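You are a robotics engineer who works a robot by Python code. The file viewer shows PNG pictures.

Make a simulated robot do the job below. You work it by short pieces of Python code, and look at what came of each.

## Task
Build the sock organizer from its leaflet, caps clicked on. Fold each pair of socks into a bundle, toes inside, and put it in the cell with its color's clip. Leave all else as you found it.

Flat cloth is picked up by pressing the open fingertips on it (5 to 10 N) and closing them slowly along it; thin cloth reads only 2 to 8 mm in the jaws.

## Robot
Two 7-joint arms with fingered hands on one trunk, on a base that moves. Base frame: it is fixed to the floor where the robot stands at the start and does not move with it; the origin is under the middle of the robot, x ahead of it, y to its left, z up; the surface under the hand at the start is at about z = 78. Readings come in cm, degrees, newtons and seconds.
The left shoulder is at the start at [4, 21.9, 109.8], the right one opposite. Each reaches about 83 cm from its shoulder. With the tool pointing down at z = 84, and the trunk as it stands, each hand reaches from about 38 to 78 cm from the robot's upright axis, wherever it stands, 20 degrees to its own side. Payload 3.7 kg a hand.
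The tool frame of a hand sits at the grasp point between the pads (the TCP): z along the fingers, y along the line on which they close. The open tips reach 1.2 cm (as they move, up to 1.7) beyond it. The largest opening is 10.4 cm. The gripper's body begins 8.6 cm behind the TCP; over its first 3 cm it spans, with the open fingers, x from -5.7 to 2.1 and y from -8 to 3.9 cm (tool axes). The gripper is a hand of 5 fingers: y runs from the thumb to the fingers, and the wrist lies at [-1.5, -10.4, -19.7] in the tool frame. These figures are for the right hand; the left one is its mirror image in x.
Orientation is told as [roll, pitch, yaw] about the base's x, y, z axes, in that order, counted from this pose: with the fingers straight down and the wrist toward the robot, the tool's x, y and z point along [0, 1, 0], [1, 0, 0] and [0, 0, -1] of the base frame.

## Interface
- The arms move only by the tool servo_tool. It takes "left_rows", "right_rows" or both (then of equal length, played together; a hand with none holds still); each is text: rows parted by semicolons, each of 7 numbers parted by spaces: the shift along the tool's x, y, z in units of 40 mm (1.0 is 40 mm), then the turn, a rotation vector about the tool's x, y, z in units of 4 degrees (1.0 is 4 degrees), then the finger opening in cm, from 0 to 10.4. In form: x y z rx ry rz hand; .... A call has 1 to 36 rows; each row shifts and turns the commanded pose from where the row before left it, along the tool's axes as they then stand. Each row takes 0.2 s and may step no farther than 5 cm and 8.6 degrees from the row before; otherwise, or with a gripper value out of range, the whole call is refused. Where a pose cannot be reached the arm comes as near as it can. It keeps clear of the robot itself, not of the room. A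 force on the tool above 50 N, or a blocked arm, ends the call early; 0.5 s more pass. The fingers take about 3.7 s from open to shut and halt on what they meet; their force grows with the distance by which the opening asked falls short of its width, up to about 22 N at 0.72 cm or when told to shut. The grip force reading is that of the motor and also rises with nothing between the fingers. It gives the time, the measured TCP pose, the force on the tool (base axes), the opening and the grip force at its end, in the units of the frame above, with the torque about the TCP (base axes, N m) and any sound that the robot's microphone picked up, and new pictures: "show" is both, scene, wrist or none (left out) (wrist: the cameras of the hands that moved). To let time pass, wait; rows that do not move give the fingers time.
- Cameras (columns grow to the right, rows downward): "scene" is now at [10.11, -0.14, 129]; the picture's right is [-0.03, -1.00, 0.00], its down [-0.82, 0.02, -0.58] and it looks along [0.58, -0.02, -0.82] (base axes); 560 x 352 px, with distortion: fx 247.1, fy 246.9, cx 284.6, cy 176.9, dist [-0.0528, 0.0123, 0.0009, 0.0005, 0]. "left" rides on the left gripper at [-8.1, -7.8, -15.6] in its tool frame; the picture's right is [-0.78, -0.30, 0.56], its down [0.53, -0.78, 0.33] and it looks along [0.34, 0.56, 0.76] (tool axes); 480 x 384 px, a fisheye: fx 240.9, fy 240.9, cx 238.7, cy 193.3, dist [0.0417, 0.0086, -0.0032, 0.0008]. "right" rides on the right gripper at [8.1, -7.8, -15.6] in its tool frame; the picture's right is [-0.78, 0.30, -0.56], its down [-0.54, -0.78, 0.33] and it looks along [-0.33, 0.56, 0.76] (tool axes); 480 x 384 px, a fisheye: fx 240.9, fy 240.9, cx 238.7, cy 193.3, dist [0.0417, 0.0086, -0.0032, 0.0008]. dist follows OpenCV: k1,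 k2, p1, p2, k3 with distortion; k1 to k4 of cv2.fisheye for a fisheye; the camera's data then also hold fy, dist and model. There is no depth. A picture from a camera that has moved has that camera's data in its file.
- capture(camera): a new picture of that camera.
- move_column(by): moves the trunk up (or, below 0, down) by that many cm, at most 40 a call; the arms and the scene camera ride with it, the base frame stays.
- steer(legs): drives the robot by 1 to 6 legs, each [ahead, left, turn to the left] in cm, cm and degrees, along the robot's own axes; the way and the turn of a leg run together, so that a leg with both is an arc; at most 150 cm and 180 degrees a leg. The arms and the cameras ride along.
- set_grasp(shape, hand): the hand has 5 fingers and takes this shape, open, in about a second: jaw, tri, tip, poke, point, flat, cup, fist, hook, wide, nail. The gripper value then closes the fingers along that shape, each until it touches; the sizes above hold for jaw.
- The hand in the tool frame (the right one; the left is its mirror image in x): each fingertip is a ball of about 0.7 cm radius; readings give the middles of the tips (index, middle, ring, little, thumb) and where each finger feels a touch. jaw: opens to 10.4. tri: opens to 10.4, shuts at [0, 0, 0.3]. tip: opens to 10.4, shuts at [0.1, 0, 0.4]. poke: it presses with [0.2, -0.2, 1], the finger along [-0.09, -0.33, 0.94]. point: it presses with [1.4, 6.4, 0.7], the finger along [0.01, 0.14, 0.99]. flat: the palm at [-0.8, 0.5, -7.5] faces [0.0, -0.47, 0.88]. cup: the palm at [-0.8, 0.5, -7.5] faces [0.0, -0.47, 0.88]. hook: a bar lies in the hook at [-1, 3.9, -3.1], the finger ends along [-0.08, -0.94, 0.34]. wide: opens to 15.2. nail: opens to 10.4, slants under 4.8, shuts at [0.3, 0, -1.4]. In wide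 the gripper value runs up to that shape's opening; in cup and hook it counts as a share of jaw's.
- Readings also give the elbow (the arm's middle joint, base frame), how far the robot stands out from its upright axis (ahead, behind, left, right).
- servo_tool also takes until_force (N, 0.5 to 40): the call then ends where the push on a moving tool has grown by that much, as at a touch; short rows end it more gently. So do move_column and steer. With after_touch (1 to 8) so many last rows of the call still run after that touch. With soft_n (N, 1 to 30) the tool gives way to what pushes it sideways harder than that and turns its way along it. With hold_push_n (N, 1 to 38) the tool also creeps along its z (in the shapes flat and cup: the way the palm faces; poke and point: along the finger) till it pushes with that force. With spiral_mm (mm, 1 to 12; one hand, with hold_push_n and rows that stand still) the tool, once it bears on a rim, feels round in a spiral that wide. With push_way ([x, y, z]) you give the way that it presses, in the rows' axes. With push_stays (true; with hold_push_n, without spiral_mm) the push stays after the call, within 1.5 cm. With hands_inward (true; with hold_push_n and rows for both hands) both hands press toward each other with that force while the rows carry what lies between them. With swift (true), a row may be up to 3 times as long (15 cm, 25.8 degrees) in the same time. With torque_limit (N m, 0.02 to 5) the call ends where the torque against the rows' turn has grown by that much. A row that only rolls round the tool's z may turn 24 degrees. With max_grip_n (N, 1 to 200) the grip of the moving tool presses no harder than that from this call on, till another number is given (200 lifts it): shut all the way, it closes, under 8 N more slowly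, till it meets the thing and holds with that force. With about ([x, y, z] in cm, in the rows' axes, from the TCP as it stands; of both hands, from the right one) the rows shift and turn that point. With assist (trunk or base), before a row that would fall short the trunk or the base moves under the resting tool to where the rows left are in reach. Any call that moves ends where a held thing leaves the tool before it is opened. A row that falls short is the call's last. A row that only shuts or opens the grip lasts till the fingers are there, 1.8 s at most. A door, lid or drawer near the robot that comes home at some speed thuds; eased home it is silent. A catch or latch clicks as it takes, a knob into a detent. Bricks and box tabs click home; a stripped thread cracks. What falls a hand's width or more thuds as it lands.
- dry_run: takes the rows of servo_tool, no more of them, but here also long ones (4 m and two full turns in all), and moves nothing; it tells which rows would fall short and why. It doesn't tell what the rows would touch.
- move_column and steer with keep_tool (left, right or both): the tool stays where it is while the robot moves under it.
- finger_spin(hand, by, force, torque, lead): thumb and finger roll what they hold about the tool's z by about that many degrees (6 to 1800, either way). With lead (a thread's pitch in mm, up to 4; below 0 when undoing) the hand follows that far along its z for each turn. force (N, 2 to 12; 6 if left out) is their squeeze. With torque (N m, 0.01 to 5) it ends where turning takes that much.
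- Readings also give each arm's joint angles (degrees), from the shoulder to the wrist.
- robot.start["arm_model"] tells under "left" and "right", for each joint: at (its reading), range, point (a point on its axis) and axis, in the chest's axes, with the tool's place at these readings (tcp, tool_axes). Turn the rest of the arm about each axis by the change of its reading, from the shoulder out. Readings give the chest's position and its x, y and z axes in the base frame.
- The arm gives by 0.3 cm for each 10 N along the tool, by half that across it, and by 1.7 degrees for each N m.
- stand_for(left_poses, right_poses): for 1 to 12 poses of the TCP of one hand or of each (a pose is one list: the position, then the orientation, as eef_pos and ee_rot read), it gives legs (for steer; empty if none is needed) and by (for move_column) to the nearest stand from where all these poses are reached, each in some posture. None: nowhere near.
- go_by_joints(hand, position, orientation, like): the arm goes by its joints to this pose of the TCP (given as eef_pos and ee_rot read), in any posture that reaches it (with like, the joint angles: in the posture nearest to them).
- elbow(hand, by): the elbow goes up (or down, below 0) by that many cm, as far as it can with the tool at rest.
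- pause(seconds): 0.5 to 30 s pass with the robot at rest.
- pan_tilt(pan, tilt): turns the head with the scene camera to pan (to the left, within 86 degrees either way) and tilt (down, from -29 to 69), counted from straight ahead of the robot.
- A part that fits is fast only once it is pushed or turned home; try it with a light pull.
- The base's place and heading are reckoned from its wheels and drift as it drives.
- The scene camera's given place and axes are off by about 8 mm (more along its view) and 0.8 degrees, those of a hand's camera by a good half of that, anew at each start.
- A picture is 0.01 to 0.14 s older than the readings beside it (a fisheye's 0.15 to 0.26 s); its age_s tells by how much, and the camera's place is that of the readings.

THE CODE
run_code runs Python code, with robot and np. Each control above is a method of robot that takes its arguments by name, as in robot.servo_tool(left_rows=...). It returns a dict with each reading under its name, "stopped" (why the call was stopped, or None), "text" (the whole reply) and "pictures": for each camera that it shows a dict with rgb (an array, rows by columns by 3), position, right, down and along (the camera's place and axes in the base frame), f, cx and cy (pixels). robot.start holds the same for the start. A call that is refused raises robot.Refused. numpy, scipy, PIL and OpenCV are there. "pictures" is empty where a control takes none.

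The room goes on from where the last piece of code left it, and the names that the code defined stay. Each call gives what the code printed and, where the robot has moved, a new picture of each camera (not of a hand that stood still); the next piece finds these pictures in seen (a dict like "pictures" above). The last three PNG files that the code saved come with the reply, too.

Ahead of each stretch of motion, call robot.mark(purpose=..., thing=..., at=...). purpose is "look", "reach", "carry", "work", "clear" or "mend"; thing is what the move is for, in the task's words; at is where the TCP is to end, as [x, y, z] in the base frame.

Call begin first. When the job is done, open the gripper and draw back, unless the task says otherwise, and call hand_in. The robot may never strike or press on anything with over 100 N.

Request:
begin()

```text
The code runs in /workdir/runs/start0.
t: 0.0
left_eef_pos: [49.73, 35.56, 102.49]
left_ee_rot: [-0.6, -0.1, -0.3]
left_wrist_force: [0.0, 0.0, 0.0]
left_moment: [0.0, 0.0, 0.0]
left_grip_width: 10.37
left_grasp_force: 0.1
left_shape: jaw
left_fingertips: [[-0.62, 5.8, 0.24], [1.15, 5.93, 0.38], [2.77, 6.01, -0.02], [4.38, 5.71, -1.9], [-0.02, -5.95, 0.19]]
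left_joint angles: [59.2, 56.0, -21.1, 105.4, 61.1, -101.7, 25.2]
left_elbow: [20.7, 47.8, 101.98]
right_eef_pos: [53.52, -15.38, 102.53]
right_ee_rot: [-0.1, 0.5, -0.1]
right_wrist_force: [0.0, 0.0, 0.0]
right_moment: [0.0, 0.0, 0.0]
right_grip_width: 10.37
right_grasp_force: 0.0
right_shape: jaw
right_fingertips: [[0.57, 5.78, 0.19], [-1.09, 5.91, 0.43], [-2.82, 5.88, -0.04], [-4.28, 5.7, -1.89], [0.03, -5.94, 0.25]]
right_joint angles: [84.0, 36.2, -57.5, 102.5, -122.0, 100.2, -126.3]
right_elbow: [30.59, -39.32, 108.1]
trunk travel left (down, up): [-33.6, 13.6]
robot x, y, heading: [-0.35, 0.22, -0.0]
stands out: [61.0, 38.0, 56.0, 47.0]
chest position: [0.22, 0.09, 109.77]
chest axes: [[1.0, 0.0, -0.002], [0.0, 1.0, -0.0008], [0.002, 0.0008, 1.0]]
head pan, tilt: [-1.8, 54.6]
at 0 s; pictures: scene, right, left
```

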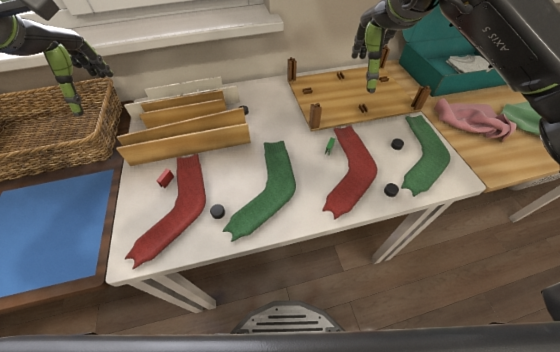

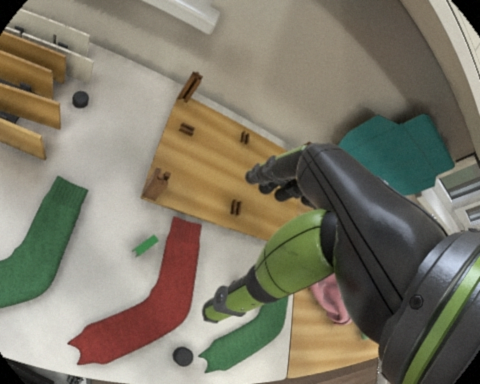

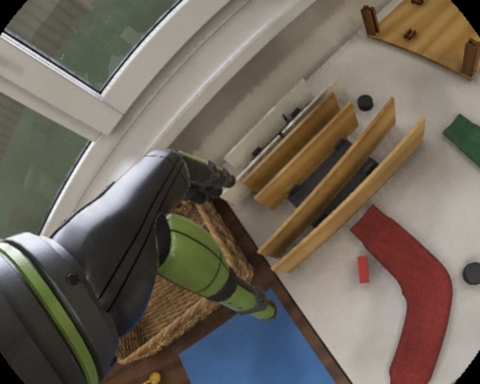

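```python
import cv2, numpy as np, json
from PIL import Image
print(robot.start.keys())
print(robot.start['arm_model'])
print(robot.start['pictures'].keys())
for k,v in robot.start['pictures'].items():
    print(k,{a:(b if a!='rgb' else b.shape) for a,b in v.items()})
def save(p,name,s=3,crop=None):
    im=p['rgb'] if isinstance(p,dict) else p
    if crop: 
        x0,y0,x1,y1=crop; im=im[y0:y1,x0:x1]
    im=cv2.resize(np.ascontiguousarray(im),None,fx=s,fy=s,interpolation=cv2.INTER_CUBIC)
    Image.fromarray(im).save(name)
for k,v in robot.start['pictures'].items():
    save(v,k+'_0.png',3)
```

```text
dict_keys(['stopped', 'text', 't', 'left_eef_pos', 'left_ee_rot', 'left_wrist_force', 'left_moment', 'left_grip_width', 'left_grasp_force', 'left_shape', 'left_fingertips', 'left_joint angles', 'left_elbow', 'right_eef_pos', 'right_ee_rot', 'right_wrist_force', 'right_moment', 'right_grip_width', 'right_grasp_force', 'right_shape', 'right_fingertips', 'right_joint angles', 'right_elbow', 'trunk travel left (down, up)', 'robot x, y, heading', 'stands out', 'chest position', 'chest axes', 'head pan, tilt', 'pictures', 'arm_model'])
{'left': {'at': [59.19, 56.03, -21.12, 105.36, 61.11, -101.71, 25.23], 'range': [[-66.0, 170.0], [-23.0, 147.0], [-147.0, 147.0], [2.0, 144.0], [-164.0, 164.0], [-115.0, 115.0], [-172.0, 172.0]], 'point': [[3.78, 14.97, 0.08], [3.78, 21.83, 0.08], [8.35, 29.72, -2.62], [20.49, 47.74, -7.64], [27.23, 45.35, -1.27], [38.78, 37.1, 12.69], [42.11, 37.05, 8.32]], 'axis': [[0.0, -1.0, -0.0008], [0.5105, -0.0007, 0.8599], [-0.4804, -0.8296, 0.2846], [0.4813, -0.5206, -0.7052], [-0.5797, 0.4144, -0.7016], [-0.3432, -0.9051, -0.251], [-0.6059, 0.0091, 0.7955]], 'slides': [False, False, False, False, False, False, False], 'tcp': [49.32, 35.39, -6.96], 'tool_axes':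 [[0.0045, 1.0, -0.0081], [1.0, -0.0044, 0.0052], [0.0052, -0.0081, -1.0]]}, 'right': {'at': [84.03, 36.17, -57.53, 102.54, -121.97, 100.23, -126.33], 'range': [[-66.0, 170.0], [-23.0, 147.0], [-147.0, 147.0], [2.0, 144.0], [-164.0, 164.0], [-115.0, 115.0], [-172.0, 172.0]], 'point': [[3.78, -15.15, 0.05], [3.78, -22.0, 0.05], [11.42, -27.62, -0.74], [30.35, -39.36, -1.61], [35.56, -32.79, 3.03], [42.78, -17.01, 12.79], [46.06, -17.02, 8.38]], 'axis': [[0.0, -1.0, -0.0008], [-0.102, 0.0008, -0.9948], [0.803, -0.5902, -0.0828], [-0.2292, -0.434, 0.8713], [0.3626, 0.7926, 0.4902], [-0.645, 0.5931, -0.4819], [0.5976, -0.0016, -0.8018]], 'slides': [False, False, False, False, False, False, False], 'tcp': [53.12, -15.54, -6.99], 'tool_axes': [[0.0016, 1.0, -0.0007], [1.0, -0.0016, -0.0053], [-0.0053, -0.0007, -1.0]]}}
dict_keys(['scene', 'right', 'left'])
scene {'position': array([ 10.11,  -0.14, 129.  ]), 'right': array([-3.110e-02, -9.995e-01,  9.000e-04]), 'down': array([-0.8162,  0.0249, -0.5773]), 'along': array([ 0.577 , -0.0187, -0.8166]), 'f': 247.1, 'cx': 284.6, 'cy': 176.9, 'fy': 246.9, 'dist': array([-0.0528,  0.0123,  0.0009,  0.0005,  0.    ]), 'model': 'radial', 'age_s': 0.049, 'rgb': (352, 560, 3)}
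right {'position': array([ 45.96,  -7.21, 118.18]), 'right': array([ 0.3002, -0.775 ,  0.5562]), 'down': array([-0.7817, -0.5339, -0.3221]), 'along': array([ 0.5467, -0.3381, -0.7661]), 'f': 240.9, 'cx': 238.7, 'cy': 193.3, 'fy': 240.9, 'dist': array([ 0.0417,  0.0086, -0.0032,  0.0008]), 'model': 'fisheye', 'age_s': 0.201, 'rgb': (384, 480, 3)}
left {'position': array([ 41.91,  27.63, 118.14]), 'right': array([-0.3003, -0.7805, -0.5483]), 'down': array([-0.774 ,  0.5353, -0.3381]), 'along': array([ 0.5574,  0.3229, -0.7648]), 'f': 240.9, 'cx': 238.7, 'cy': 193.3, 'fy': 240.9, 'dist': array([ 0.0417,  0.0086, -0.0032,  0.0008]), 'model': 'fisheye', 'age_s': 0.238, 'rgb': (384, 480, 3)}
at 0 s; pictures: scene_0.png, right_0.png, left_0.png
```

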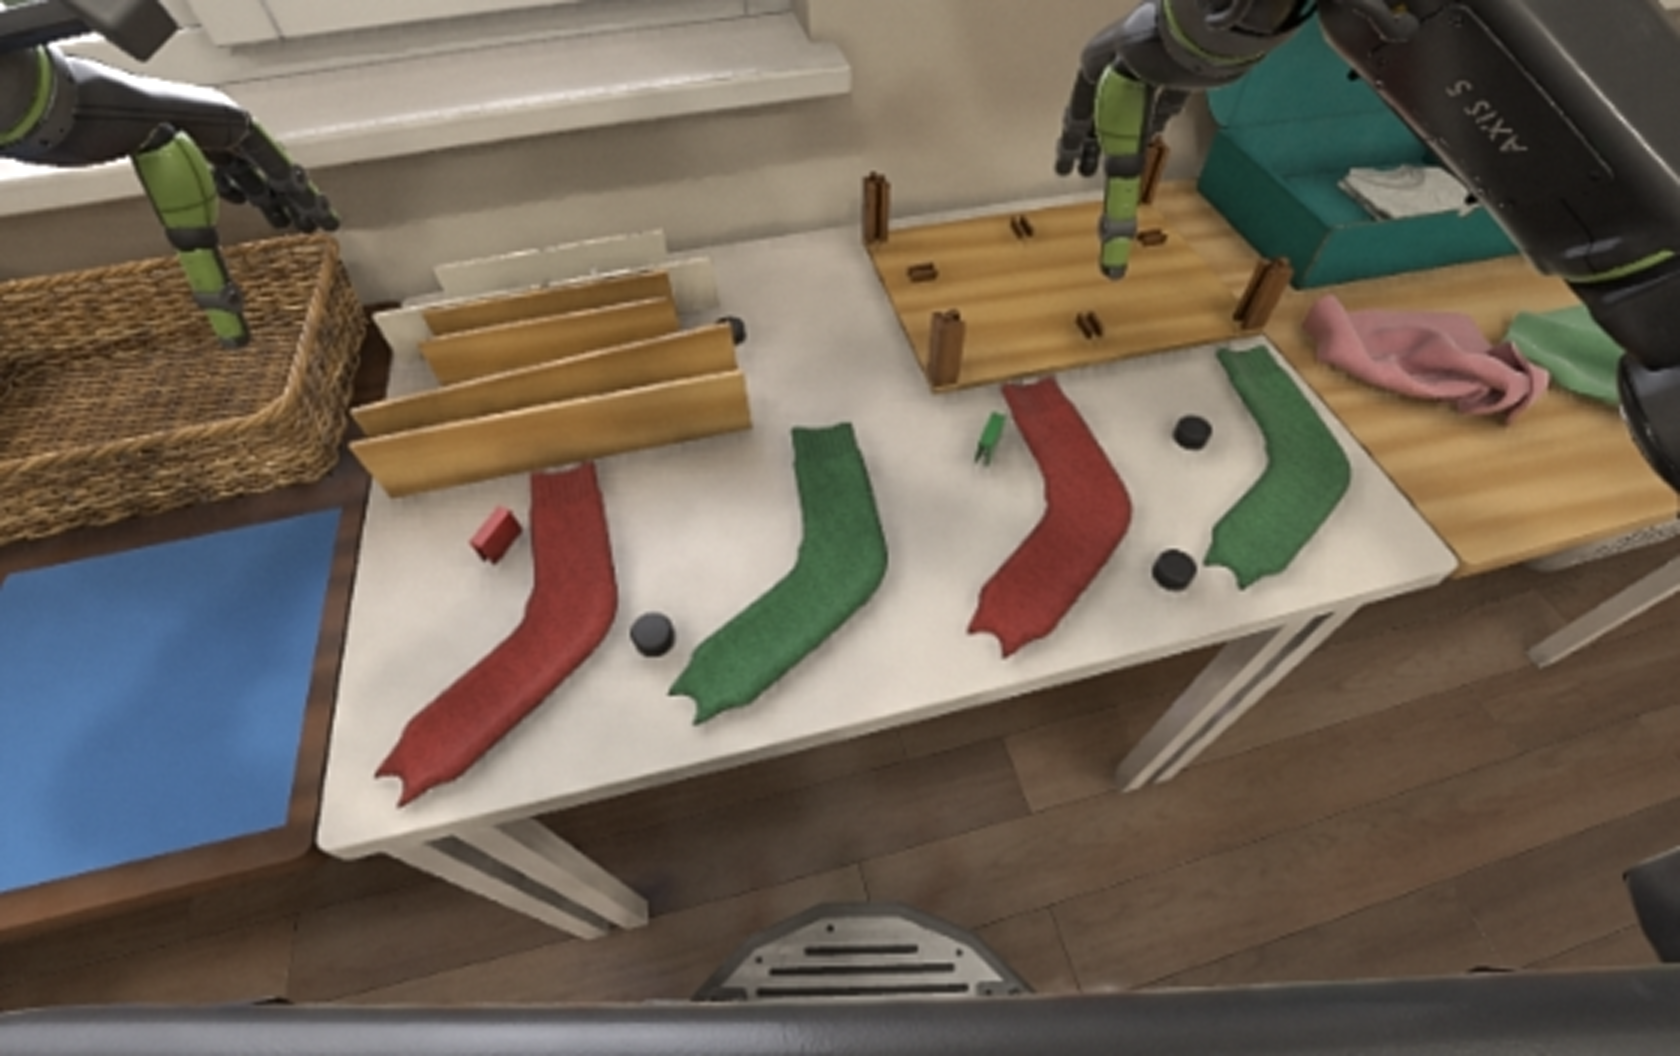

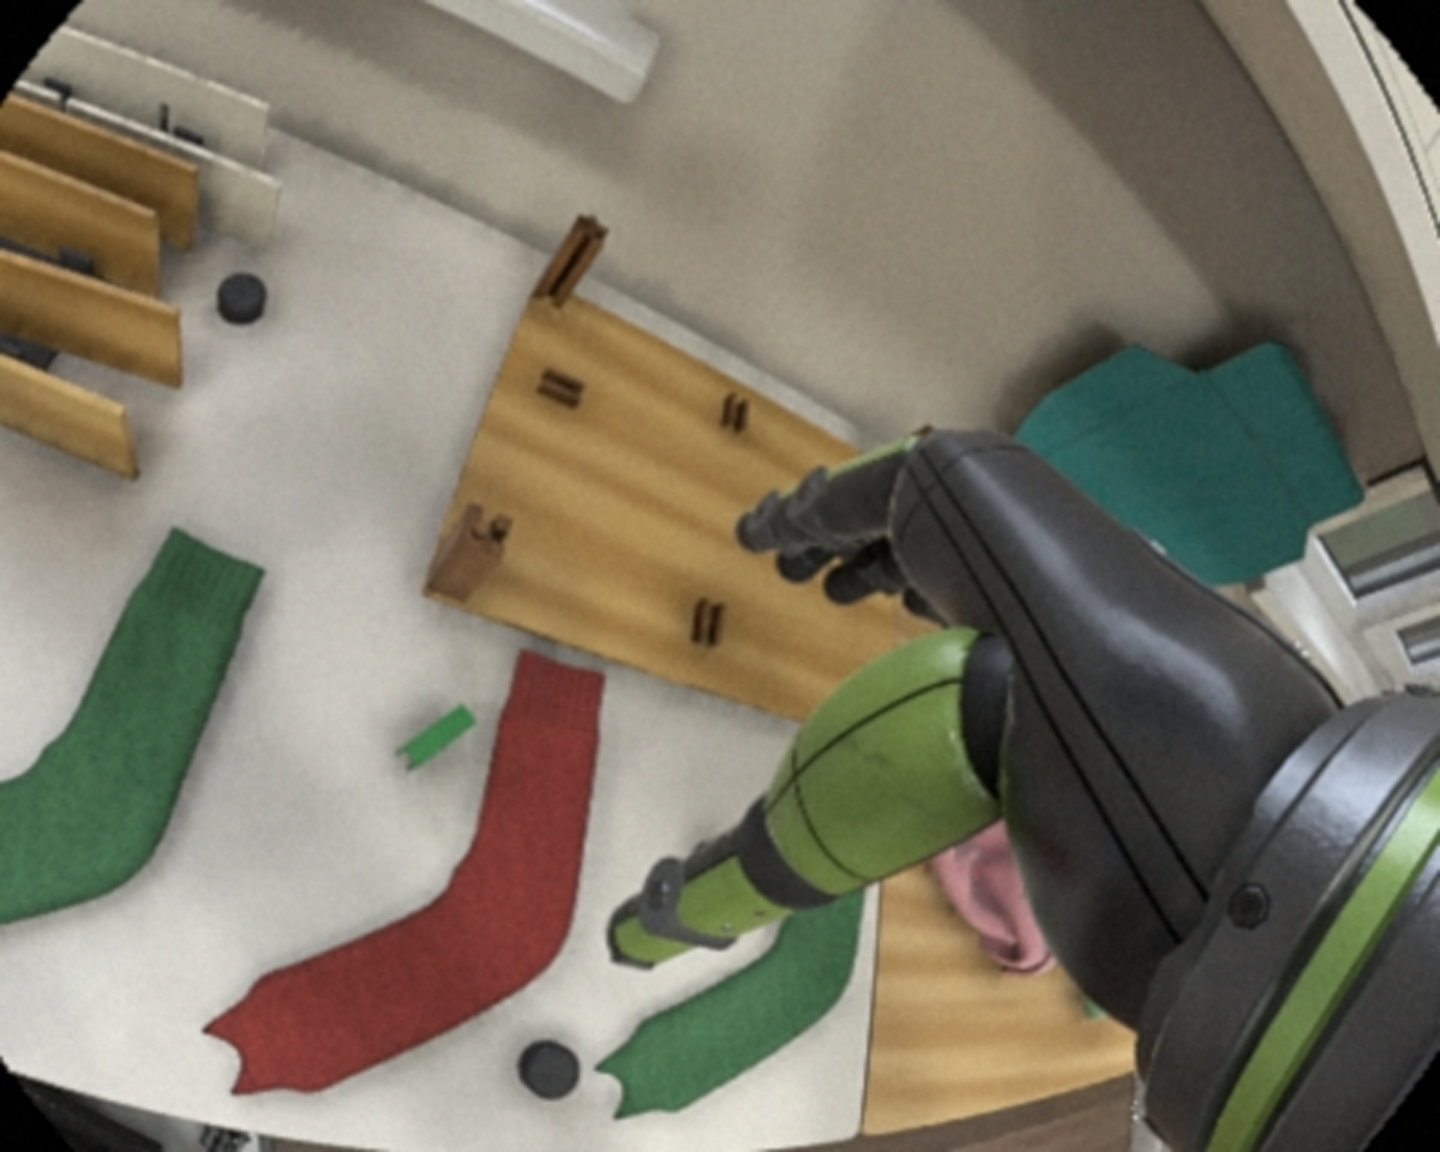

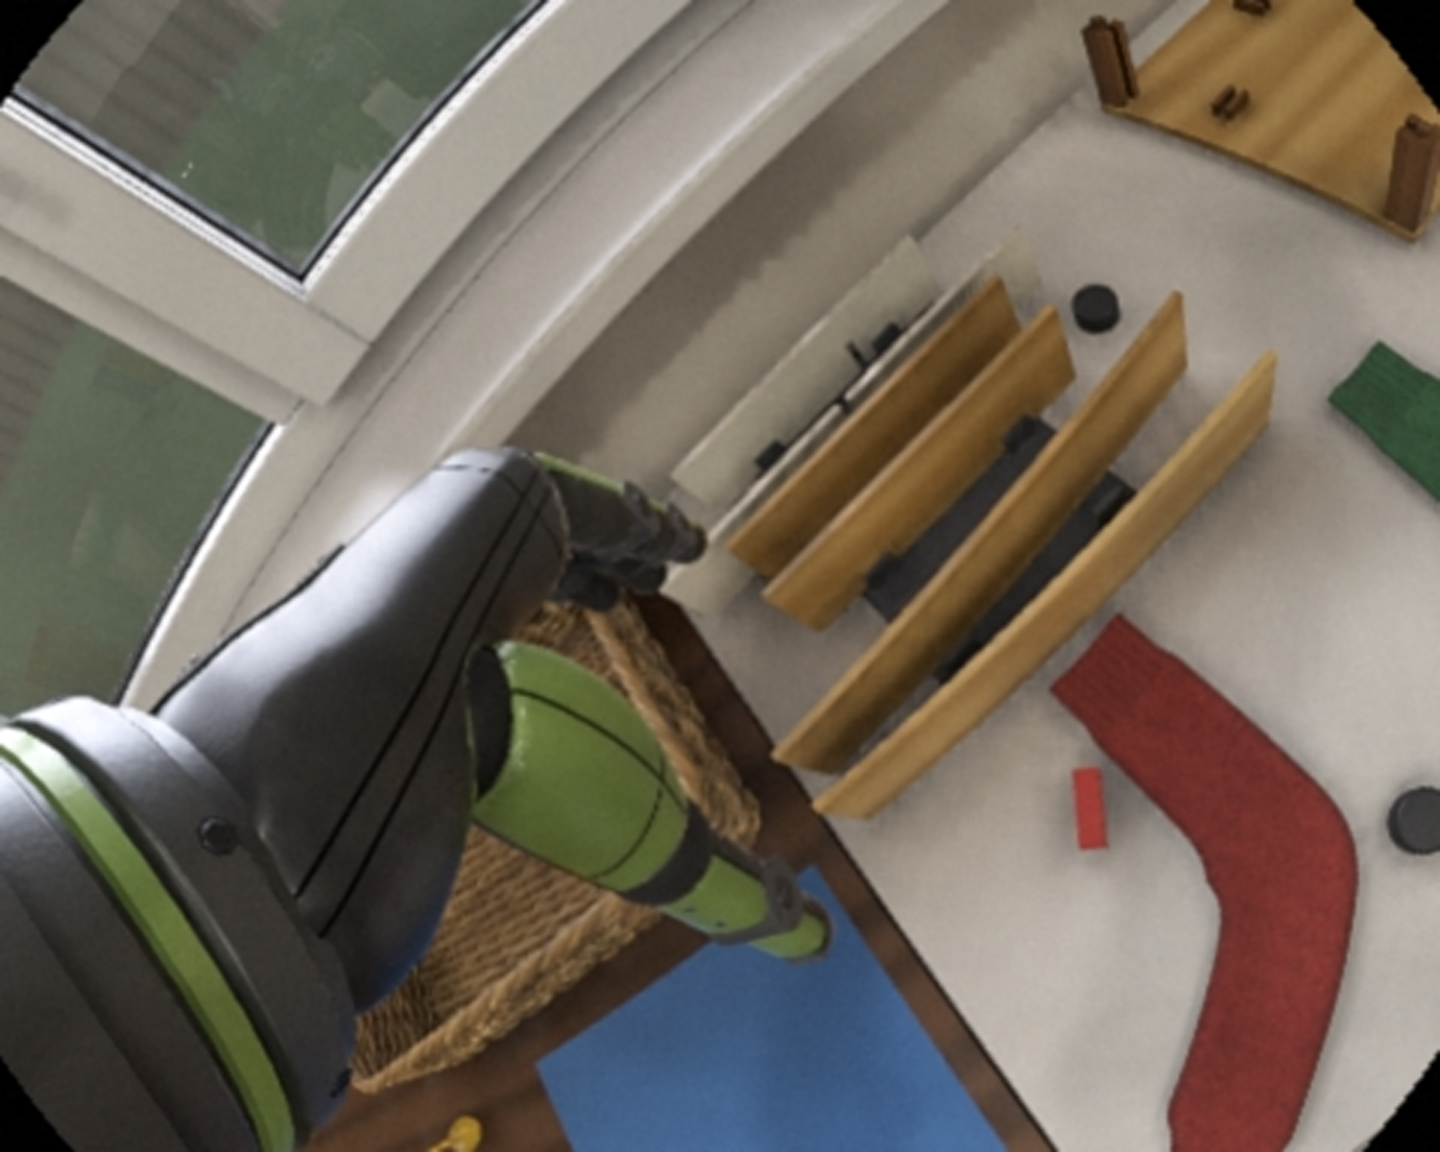

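```python
robot.mark(purpose="look", thing="leaflet", at=[53.5,-15.4,102.5])
r=robot.pan_tilt(pan=-45,tilt=35)
print(r['text'])
P1=r['pictures']['scene']; save(P1,'a.png',3)
```

```text
t: 1.5
left_eef_pos: [49.73, 35.54, 102.46]
left_ee_rot: [-0.6, 0.0, -0.3]
left_wrist_force: [0.0, -0.1, 0.0]
left_moment: [0.01, 0.0, 0.01]
left_grip_width: 10.37
left_grasp_force: 0.0
left_shape: jaw
left_fingertips: [[-0.62, 5.8, 0.24], [1.15, 5.93, 0.38], [2.77, 6.01, -0.02], [4.38, 5.71, -1.9], [-0.02, -5.95, 0.19]]
left_joint angles: [59.2, 56.0, -21.1, 105.3, 61.1, -101.7, 25.2]
left_elbow: [20.7, 47.8, 101.98]
right_eef_pos: [53.53, -15.39, 102.53]
right_ee_rot: [-0.2, 0.6, -0.1]
right_wrist_force: [0.1, 0.0, 0.0]
right_moment: [0.0, 0.01, 0.0]
right_grip_width: 10.37
right_grasp_force: 0.1
right_shape: jaw
right_fingertips: [[0.57, 5.78, 0.19], [-1.09, 5.91, 0.43], [-2.82, 5.88, -0.04], [-4.28, 5.7, -1.89], [0.03, -5.94, 0.25]]
right_joint angles: [84.1, 36.1, -57.6, 102.5, -121.9, 100.3, -126.4]
right_elbow: [30.59, -39.32, 108.1]
trunk travel left (down, up): [-33.6, 13.6]
robot x, y, heading: [-0.35, 0.22, -0.0]
stands out: [61.0, 38.0, 56.0, 47.0]
chest position: [0.22, 0.08, 109.77]
chest axes: [[1.0, 0.0, -0.002], [0.0, 1.0, -0.0008], [0.002, 0.0008, 1.0]]
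head pan, tilt: [-45.0, 34.9]
at 2 s; pictures: scene, a.png
```

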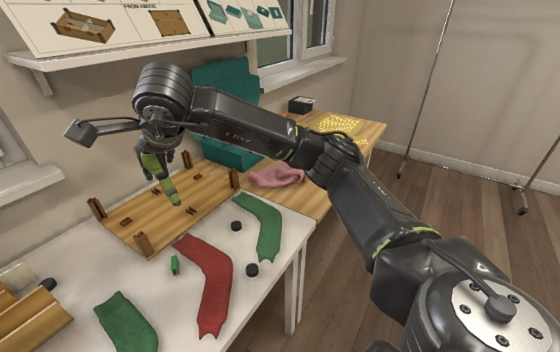

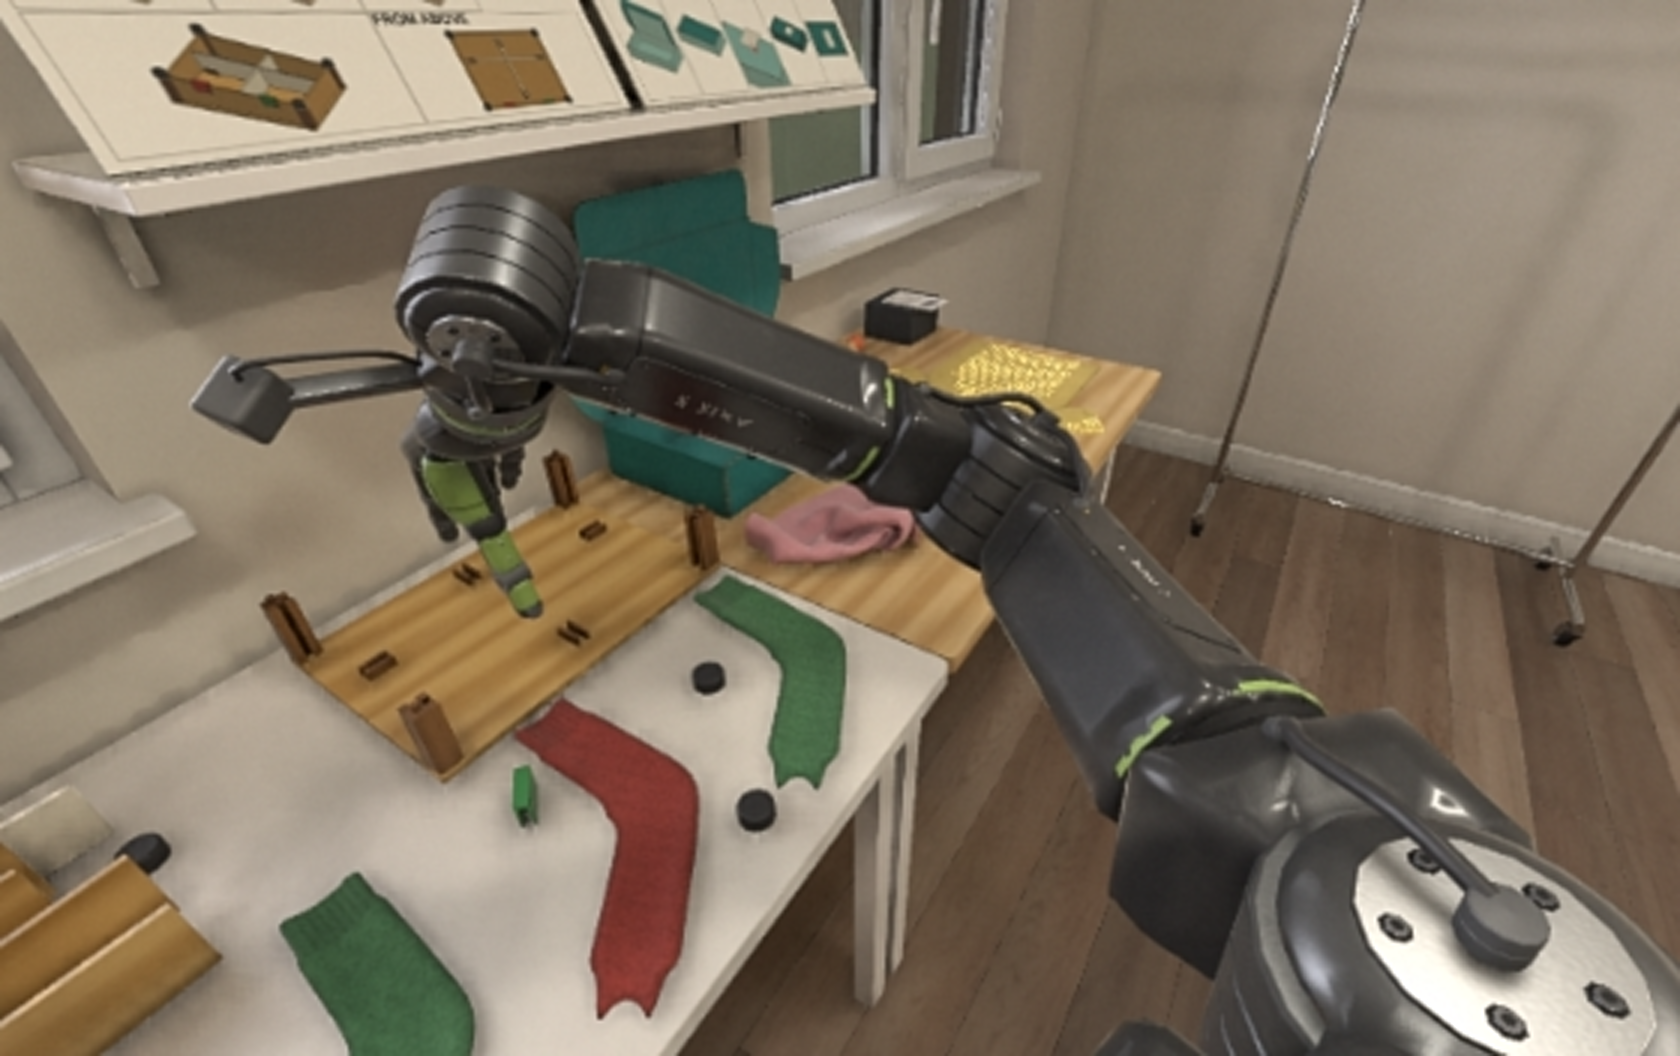

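```python
r=robot.pan_tilt(pan=-22,tilt=0)
P2=r['pictures']['scene']; save(P2,'a.png',3)
print({a:b for a,b in P2.items() if a!='rgb'})
```

```text
{'position': array([ 11.59,  -3.66, 138.24]), 'right': array([-0.3749, -0.9271,  0.0015]), 'down': array([-3.1e-03, -3.0e-04, -1.0e+00]), 'along': array([ 0.9271, -0.3749, -0.0028]), 'f': 247.1, 'cx': 284.6, 'cy': 176.9, 'fy': 246.9, 'dist': array([-0.0528,  0.0123,  0.0009,  0.0005,  0.    ]), 'model': 'radial', 'age_s': 0.026}
at 3 s; pictures: scene, a.png
```

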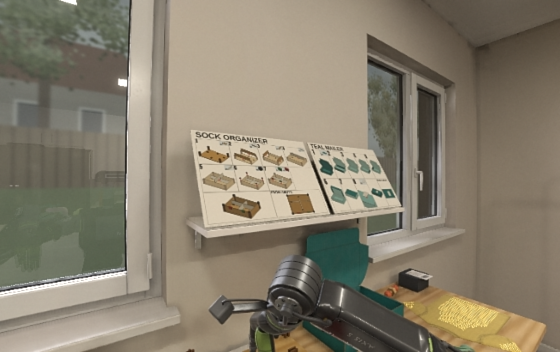

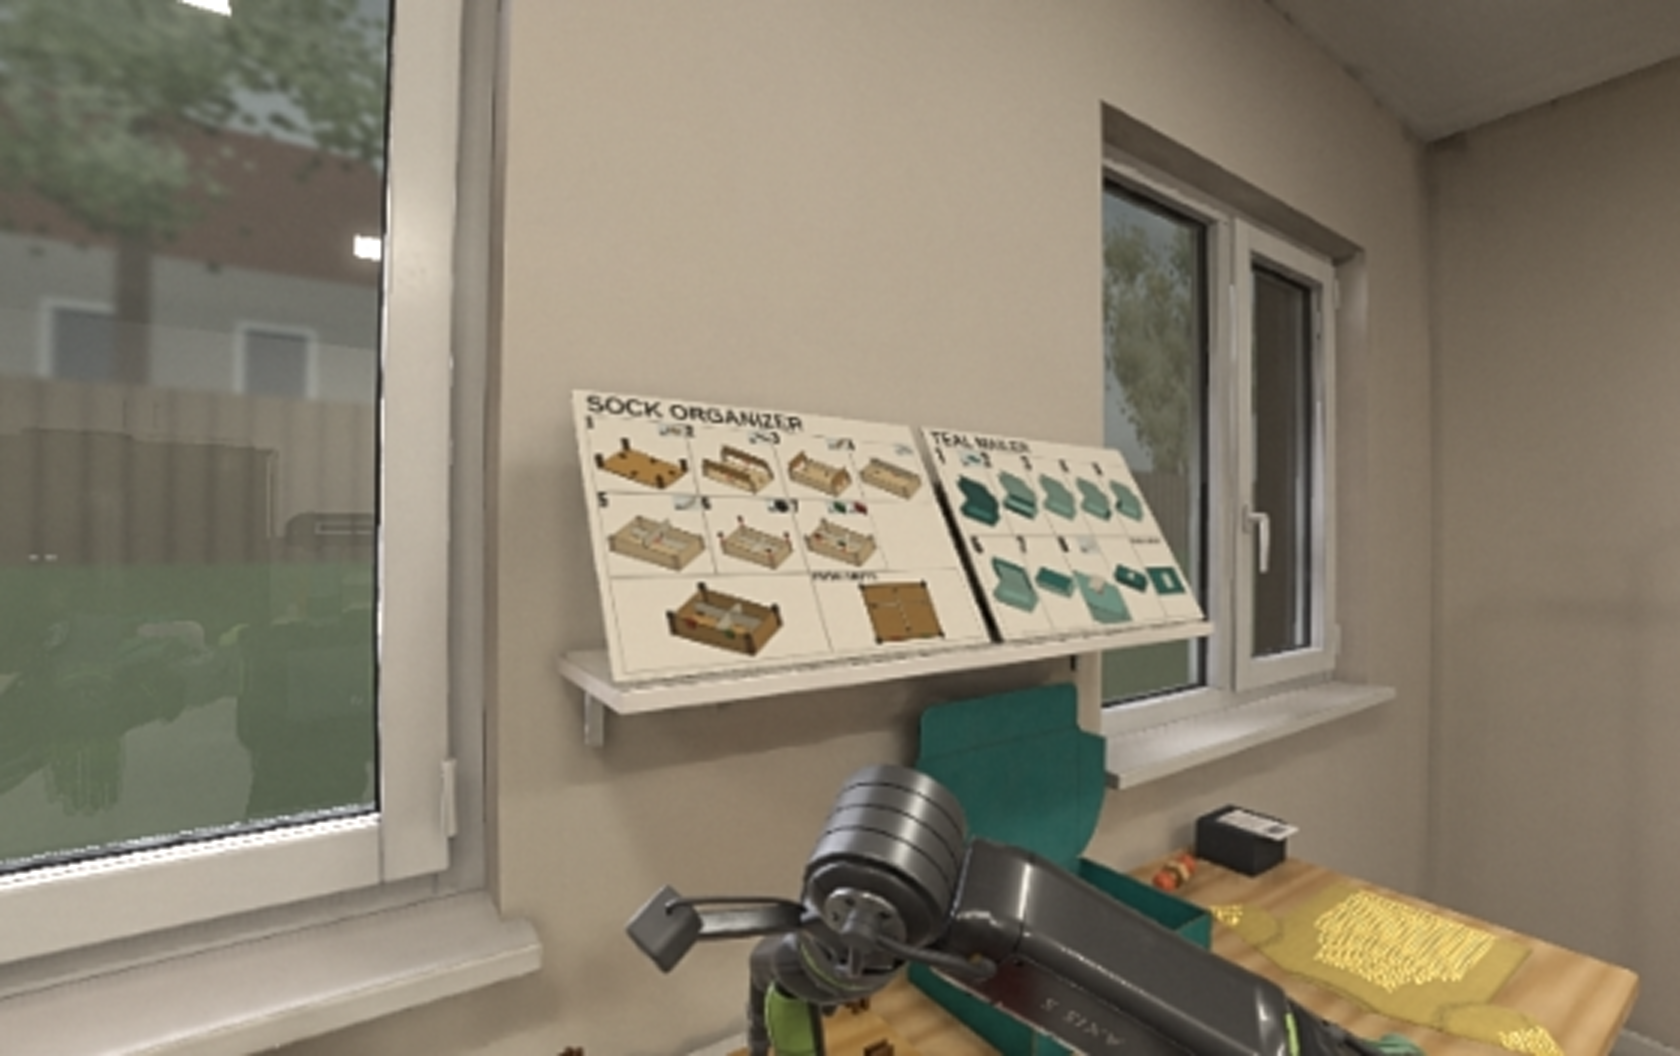

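```python
ims=[]
for i in range(12):
    c=robot.capture(camera='scene')
    ims.append(c['pictures']['scene']['rgb'].astype(np.float32))
m=np.mean(ims,0)
print(np.std(ims,0).mean())
src=np.float32([[573,391],[912,426],[991,644],[615,682]])/3-1/3
W,H=1800,1100
Hm=cv2.getPerspectiveTransform(src,np.float32([[0,0],[W,0],[W,H],[0,H]]))
w=cv2.warpPerspective(m,Hm,(W,H),flags=cv2.INTER_LANCZOS4)
Image.fromarray(np.clip(w,0,255).astype(np.uint8)).save('leaf.png')
```

```text
0.73964334
at 3 s; pictures: leaf.png
```

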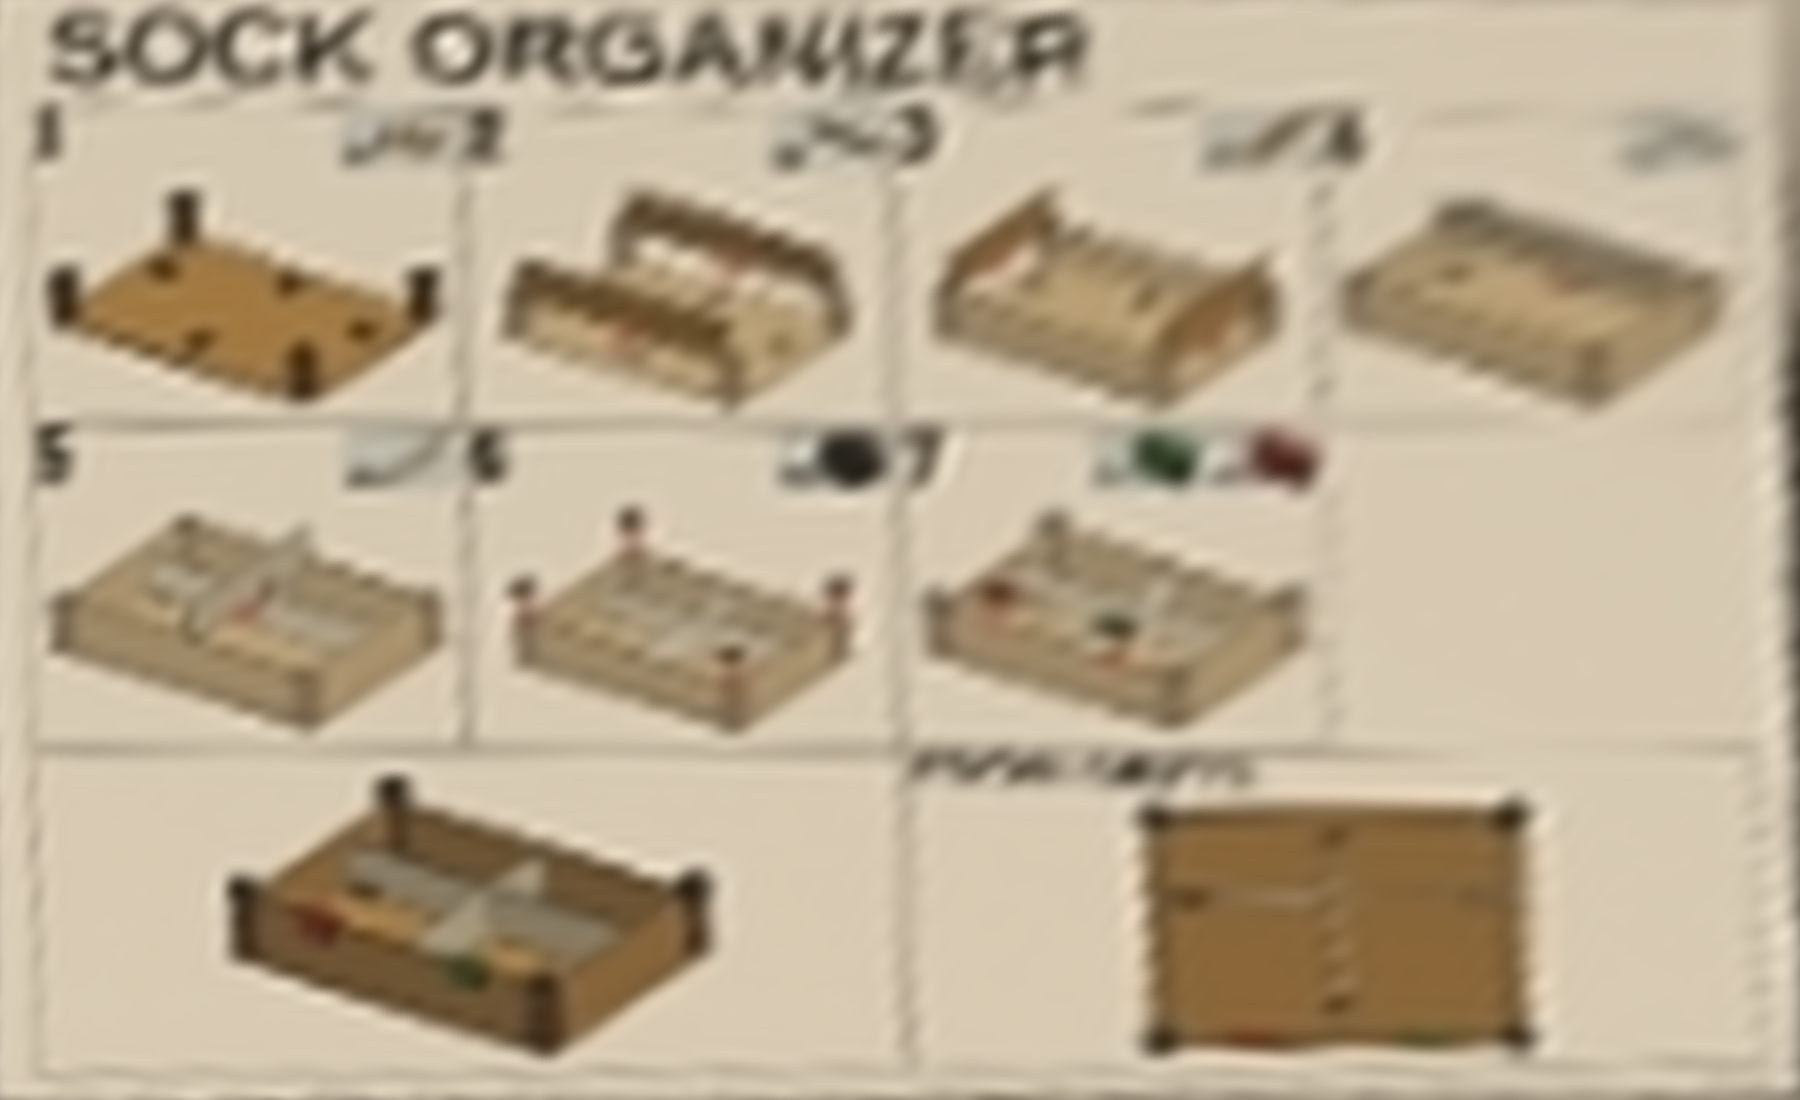

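```python
from scipy.spatial.transform import Rotation as Rot
from scipy.optimize import least_squares
def camR(p): return np.array([p['right'],p['down'],p['along']],float)
def proj(p,X):
    X=np.asarray(X,float); sh=X.shape[:-1]
    c=(X.reshape(-1,3)-p['position'])@camR(p).T
    d=p['dist']
    if p['model']=='fisheye':
        r=np.hypot(c[:,0],c[:,1]); th=np.arctan2(r,c[:,2])
        td=th*(1+d[0]*th**2+d[1]*th**4+d[2]*th**6+d[3]*th**8)
        s=td/np.maximum(r,1e-9); x=c[:,0]*s; y=c[:,1]*s
    else:
        z=np.where(c[:,2]>1e-3,c[:,2],1e-3)
        a=c[:,0]/z; b=c[:,1]/z; r2=a*a+b*b
        k=1+d[0]*r2+d[1]*r2**2+d[4]*r2**3
        x=a*k+2*d[2]*a*b+d[3]*(r2+2*a*a); y=b*k+d[2]*(r2+2*b*b)+2*d[3]*a*b
    return np.stack([x*p['f']+p['cx'],y*p['fy']+p['cy']],-1).reshape(sh+(2,))
def ray(p,uv):
    x=(uv[0]-p['cx'])/p['f']; y=(uv[1]-p['cy'])/p['fy']; d=p['dist']
    if p['model']=='fisheye':
        td=np.hypot(x,y); th=td
        for _ in range(30): th=td/(1+d[0]*th**2+d[1]*th**4+d[2]*th**6+d[3]*th**8)
        v=np.array([x/td*np.sin(th),y/td*np.sin(th),np.cos(th)])
    else:
        a,b=x,y
        for _ in range(40):
            r2=a*a+b*b; k=1+d[0]*r2+d[1]*r2**2+d[4]*r2**3
            a,b=(x-2*d[2]*a*b-d[3]*(r2+2*a*a))/k,(y-d[2]*(r2+2*b*b)-2*d[3]*a*b)/k
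        v=np.array([a,b,1.]); v/=np.linalg.norm(v)
    return camR(p).T@v
def onz(p,uv,z):
    v=ray(p,uv); return p['position']+v*(z-p['position'][2])/v[2]
def tri(obs):
    A=np.zeros((3,3)); b=np.zeros(3)
    for p,uv in obs:
        v=ray(p,uv); M=np.eye(3)-np.outer(v,v); A+=M; b+=M@p['position']
    X=np.linalg.solve(A,b)
    return X,[np.round(proj(p,X)-uv,1) for p,uv in obs]
def u3(x,y,s=3,o=(0,0)): return np.array([(x+.5)/s-.5+o[0],(y+.5)/s-.5+o[1]])
def ortho(p,name,z,x0,x1,y0,y1,s=15,grid=5):
    xs=x1-(np.arange(int((x1-x0)*s))+.5)/s; ys=y1-(np.arange(int((y1-y0)*s))+.5)/s
    X,Y=np.meshgrid(xs,ys,indexing='ij')
    uv=proj(p,np.stack([X,Y,np.full_like(X,z)],-1)).astype(np.float32)
    im=cv2.remap(np.ascontiguousarray(p['rgb']),uv[...,0],uv[...,1],cv2.INTER_CUBIC)
    if grid:
        ov=im.copy()
        for x in np.arange(np.ceil(x0/grid)*grid,x1,grid):
            r=int((x1-x)*s); cv2.line(ov,(0,r),(im.shape[1],r),(0,0,255),1); cv2.putText(im,'%g'%x,(2,r-2),0,.45,(255,255,0),1);cv2.putText(ov,'%g'%x,(2,r-2),0,.45,(255,255,0),1)
        for y in np.arange(np.ceil(y0/grid)*grid,y1,grid):
            c=int((y1-y)*s); cv2.line(ov,(c,0),(c,im.shape[0]),(0,0,255),1); cv2.putText(im,'%g'%y,(c+2,12),0,.45,(255,255,0),1);cv2.putText(ov,'%g'%y,(c+2,12),0,.45,(255,255,0),1)
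        im=cv2.addWeighted(im,.7,ov,.3,0)
    if name: Image.fromarray(im).save(name)
    return im
np.set_printoptions(precision=2,suppress=True,linewidth=150)
S0=robot.start['pictures']['scene'];R0=robot.start['pictures']['right'];L0=robot.start['pictures']['left']
def T(n,*a):
    X,e=tri([(p,u3(*uv)) for p,uv in a]); print(n,X,e); return X
T('green1 cuff L',(S0,(792,428)),(R0,(175,527)),(L0,(1381,341)),(P1,(281,924)))
T('green1 cuff R',(S0,(851,423)),(R0,(264,570)),(P1,(357,873)))
T('red2 toeL',(S0,(968,631)),(R0,(203,1030)),(P1,(599,1019)))
T('red2 toeR',(S0,(1006,657)),(R0,(233,1093)),(P1,(648,1016)))
T('red1 cuffL',(S0,(532,474)),(L0,(1051,688)))
T('base FL',(S0,(934,392)),(R0,(424,596)),(L0,(1415,241)),(P1,(444,782)))
T('wall1 top R',(S0,(742,372)),(R0,(124,405)),(L0,(1273,352)))
T('wall1 bot R',(S0,(751,427)),(R0,(137,478)),(L0,(1272,421)))
T('wall1 top L',(S0,(351,444)),(L0,(814,805)))
T('wall1 bot L',(S0,(391,497)),(L0,(866,818)))
T('wall2 top R',(S0,(728,324)),(R0,(178,310)),(L0,(1177,292)))
T('wall2 top L',(S0,(353,410)),(L0,(773,756)))
T('wall3 top R',(S0,(671,297)),(R0,(155,210)),(L0,(1053,308)))
T('wall3 top L',(S0,(422,343)),(L0,(763,594)))
T('wall4 top R',(S0,(668,273)),(R0,(196,166)),(L0,(1000,277)))
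T('wall4 top L',(S0,(424,312)),(L0,(729,548)))
T('div1 top R',(S0,(709,257)),(R0,(280,183)),(L0,(1020,230)))
T('div1 top L',(S0,(375,313)),(L0,(664,583)))
T('div2 top R',(S0,(662,230)),(R0,(268,104)),(L0,(911,236)))
T('div2 top L',(S0,(436,267)),(L0,(672,474)))
T('post FL top',(S0,(947,316)),(R0,(488,522)),(L0,(1420,125)),(P1,(417,705)))
T('post BL top',(S0,(875,178)),(R0,(592,226)),(L0,(1104,24)),(P1,(277,601)))
ortho(S0,'o1.png',78,15,85,-65,50,s=14)
ortho(R0,'o2.png',78,15,85,-65,50,s=14)
ortho(L0,'o3.png',78,15,85,-65,50,s=14)
```

```text
green1 cuff L [55.29  3.74 82.35] [array([ 0.4, -3.3]), array([1.7, 6.8]), array([-0.6,  8.8]), array([-2.9, -3.9])]
green1 cuff R [57.31 -0.79 79.49] [array([-1.9, -0. ]), array([3.9, 4.7]), array([-2.5, -0. ])]
red2 toeL [35.74 -9.07 78.84] [array([-2.1,  1.3]), array([5.1, 3.4]), array([-2.8, -0.2])]
red2 toeR [ 33.48 -11.53  79.02] [array([-2.4,  1.1]), array([5.1, 3.2]), array([-2.2, -0. ])]
red1 cuffL [52.82 27.93 78.12] [array([-1.9,  1.5]), array([ 1.1, -3.7])]
base FL [61.95 -8.87 78.29] [array([-2. ,  0.9]), array([4.7, 2.1]), array([ 0.9, -0.4]), array([-2. ,  0.6])]
wall1 top R [58.39  8.94 85.13] [array([-3.5, -0.4]), array([3.2, 3.6]), array([ 1.2, -1.7])]
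wall1 bot R [57.99  8.74 78.63] [array([-2.8, -0.2]), array([2.7, 2.2]), array([ 1.1, -0.9])]
wall1 top L [51.84 40.99 84.07] [array([-2.5,  0.9]), array([ 1.9, -3.3])]
wall1 bot L [51.56 41.   77.2 ] [array([-2.3,  0.9]), array([ 1.6, -2.9])]
wall2 top R [64.1  10.45 85.68] [array([-3.3, -0.2]), array([3.3, 2.2]), array([ 1.8, -1. ])]
wall2 top L [55.16 41.84 84.65] [array([-2.8,  1. ]), array([ 2.1, -3.8])]
wall3 top R [68.   16.17 85.83] [array([-3.7, -0.2]), array([2.7, 2.8]), array([ 1.7, -2.1])]
wall3 top L [65.13 39.49 83.18] [array([-1.8,  1.3]), array([ 1. , -3.3])]
wall4 top R [72.13 17.04 85.73] [array([-3.8, -0.7]), array([2.8, 3. ]), array([ 1.9, -1.4])]
wall4 top L [69.11 40.26 83.68] [array([-1.5,  1.3]), array([ 0.6, -3. ])]
div1 top R [75.7  13.41 84.64] [array([-3.1,  0.3]), array([2.5, 2. ]), array([ 1.3, -1.8])]
div1 top L [70.12 45.74 83.14] [array([-1.4,  0.9]), array([ 0.7, -2.2])]
div2 top R [80.49 18.88 85.01] [array([-3.7, -0.3]), array([2.8, 2. ]), array([ 2.1, -1.2])]
div2 top L [79.66 43.16 81.5 ] [array([-0.9,  1.1]), array([ 0.1, -2. ])]
post FL top [63.7  -9.63 86.13] [array([-1.8,  0.5]), array([5.3, 4.6]), array([0.1, 0. ]), array([-2.9,  0.4])]
post BL top [87.18 -4.16 86.25] [array([-1.8,  0.3]), array([4.1, 3.8]), array([ 0.6, -0.6]), array([-3.1,  0.6])]
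at 3 s; pictures: o1.png, o2.png, o3.png
```

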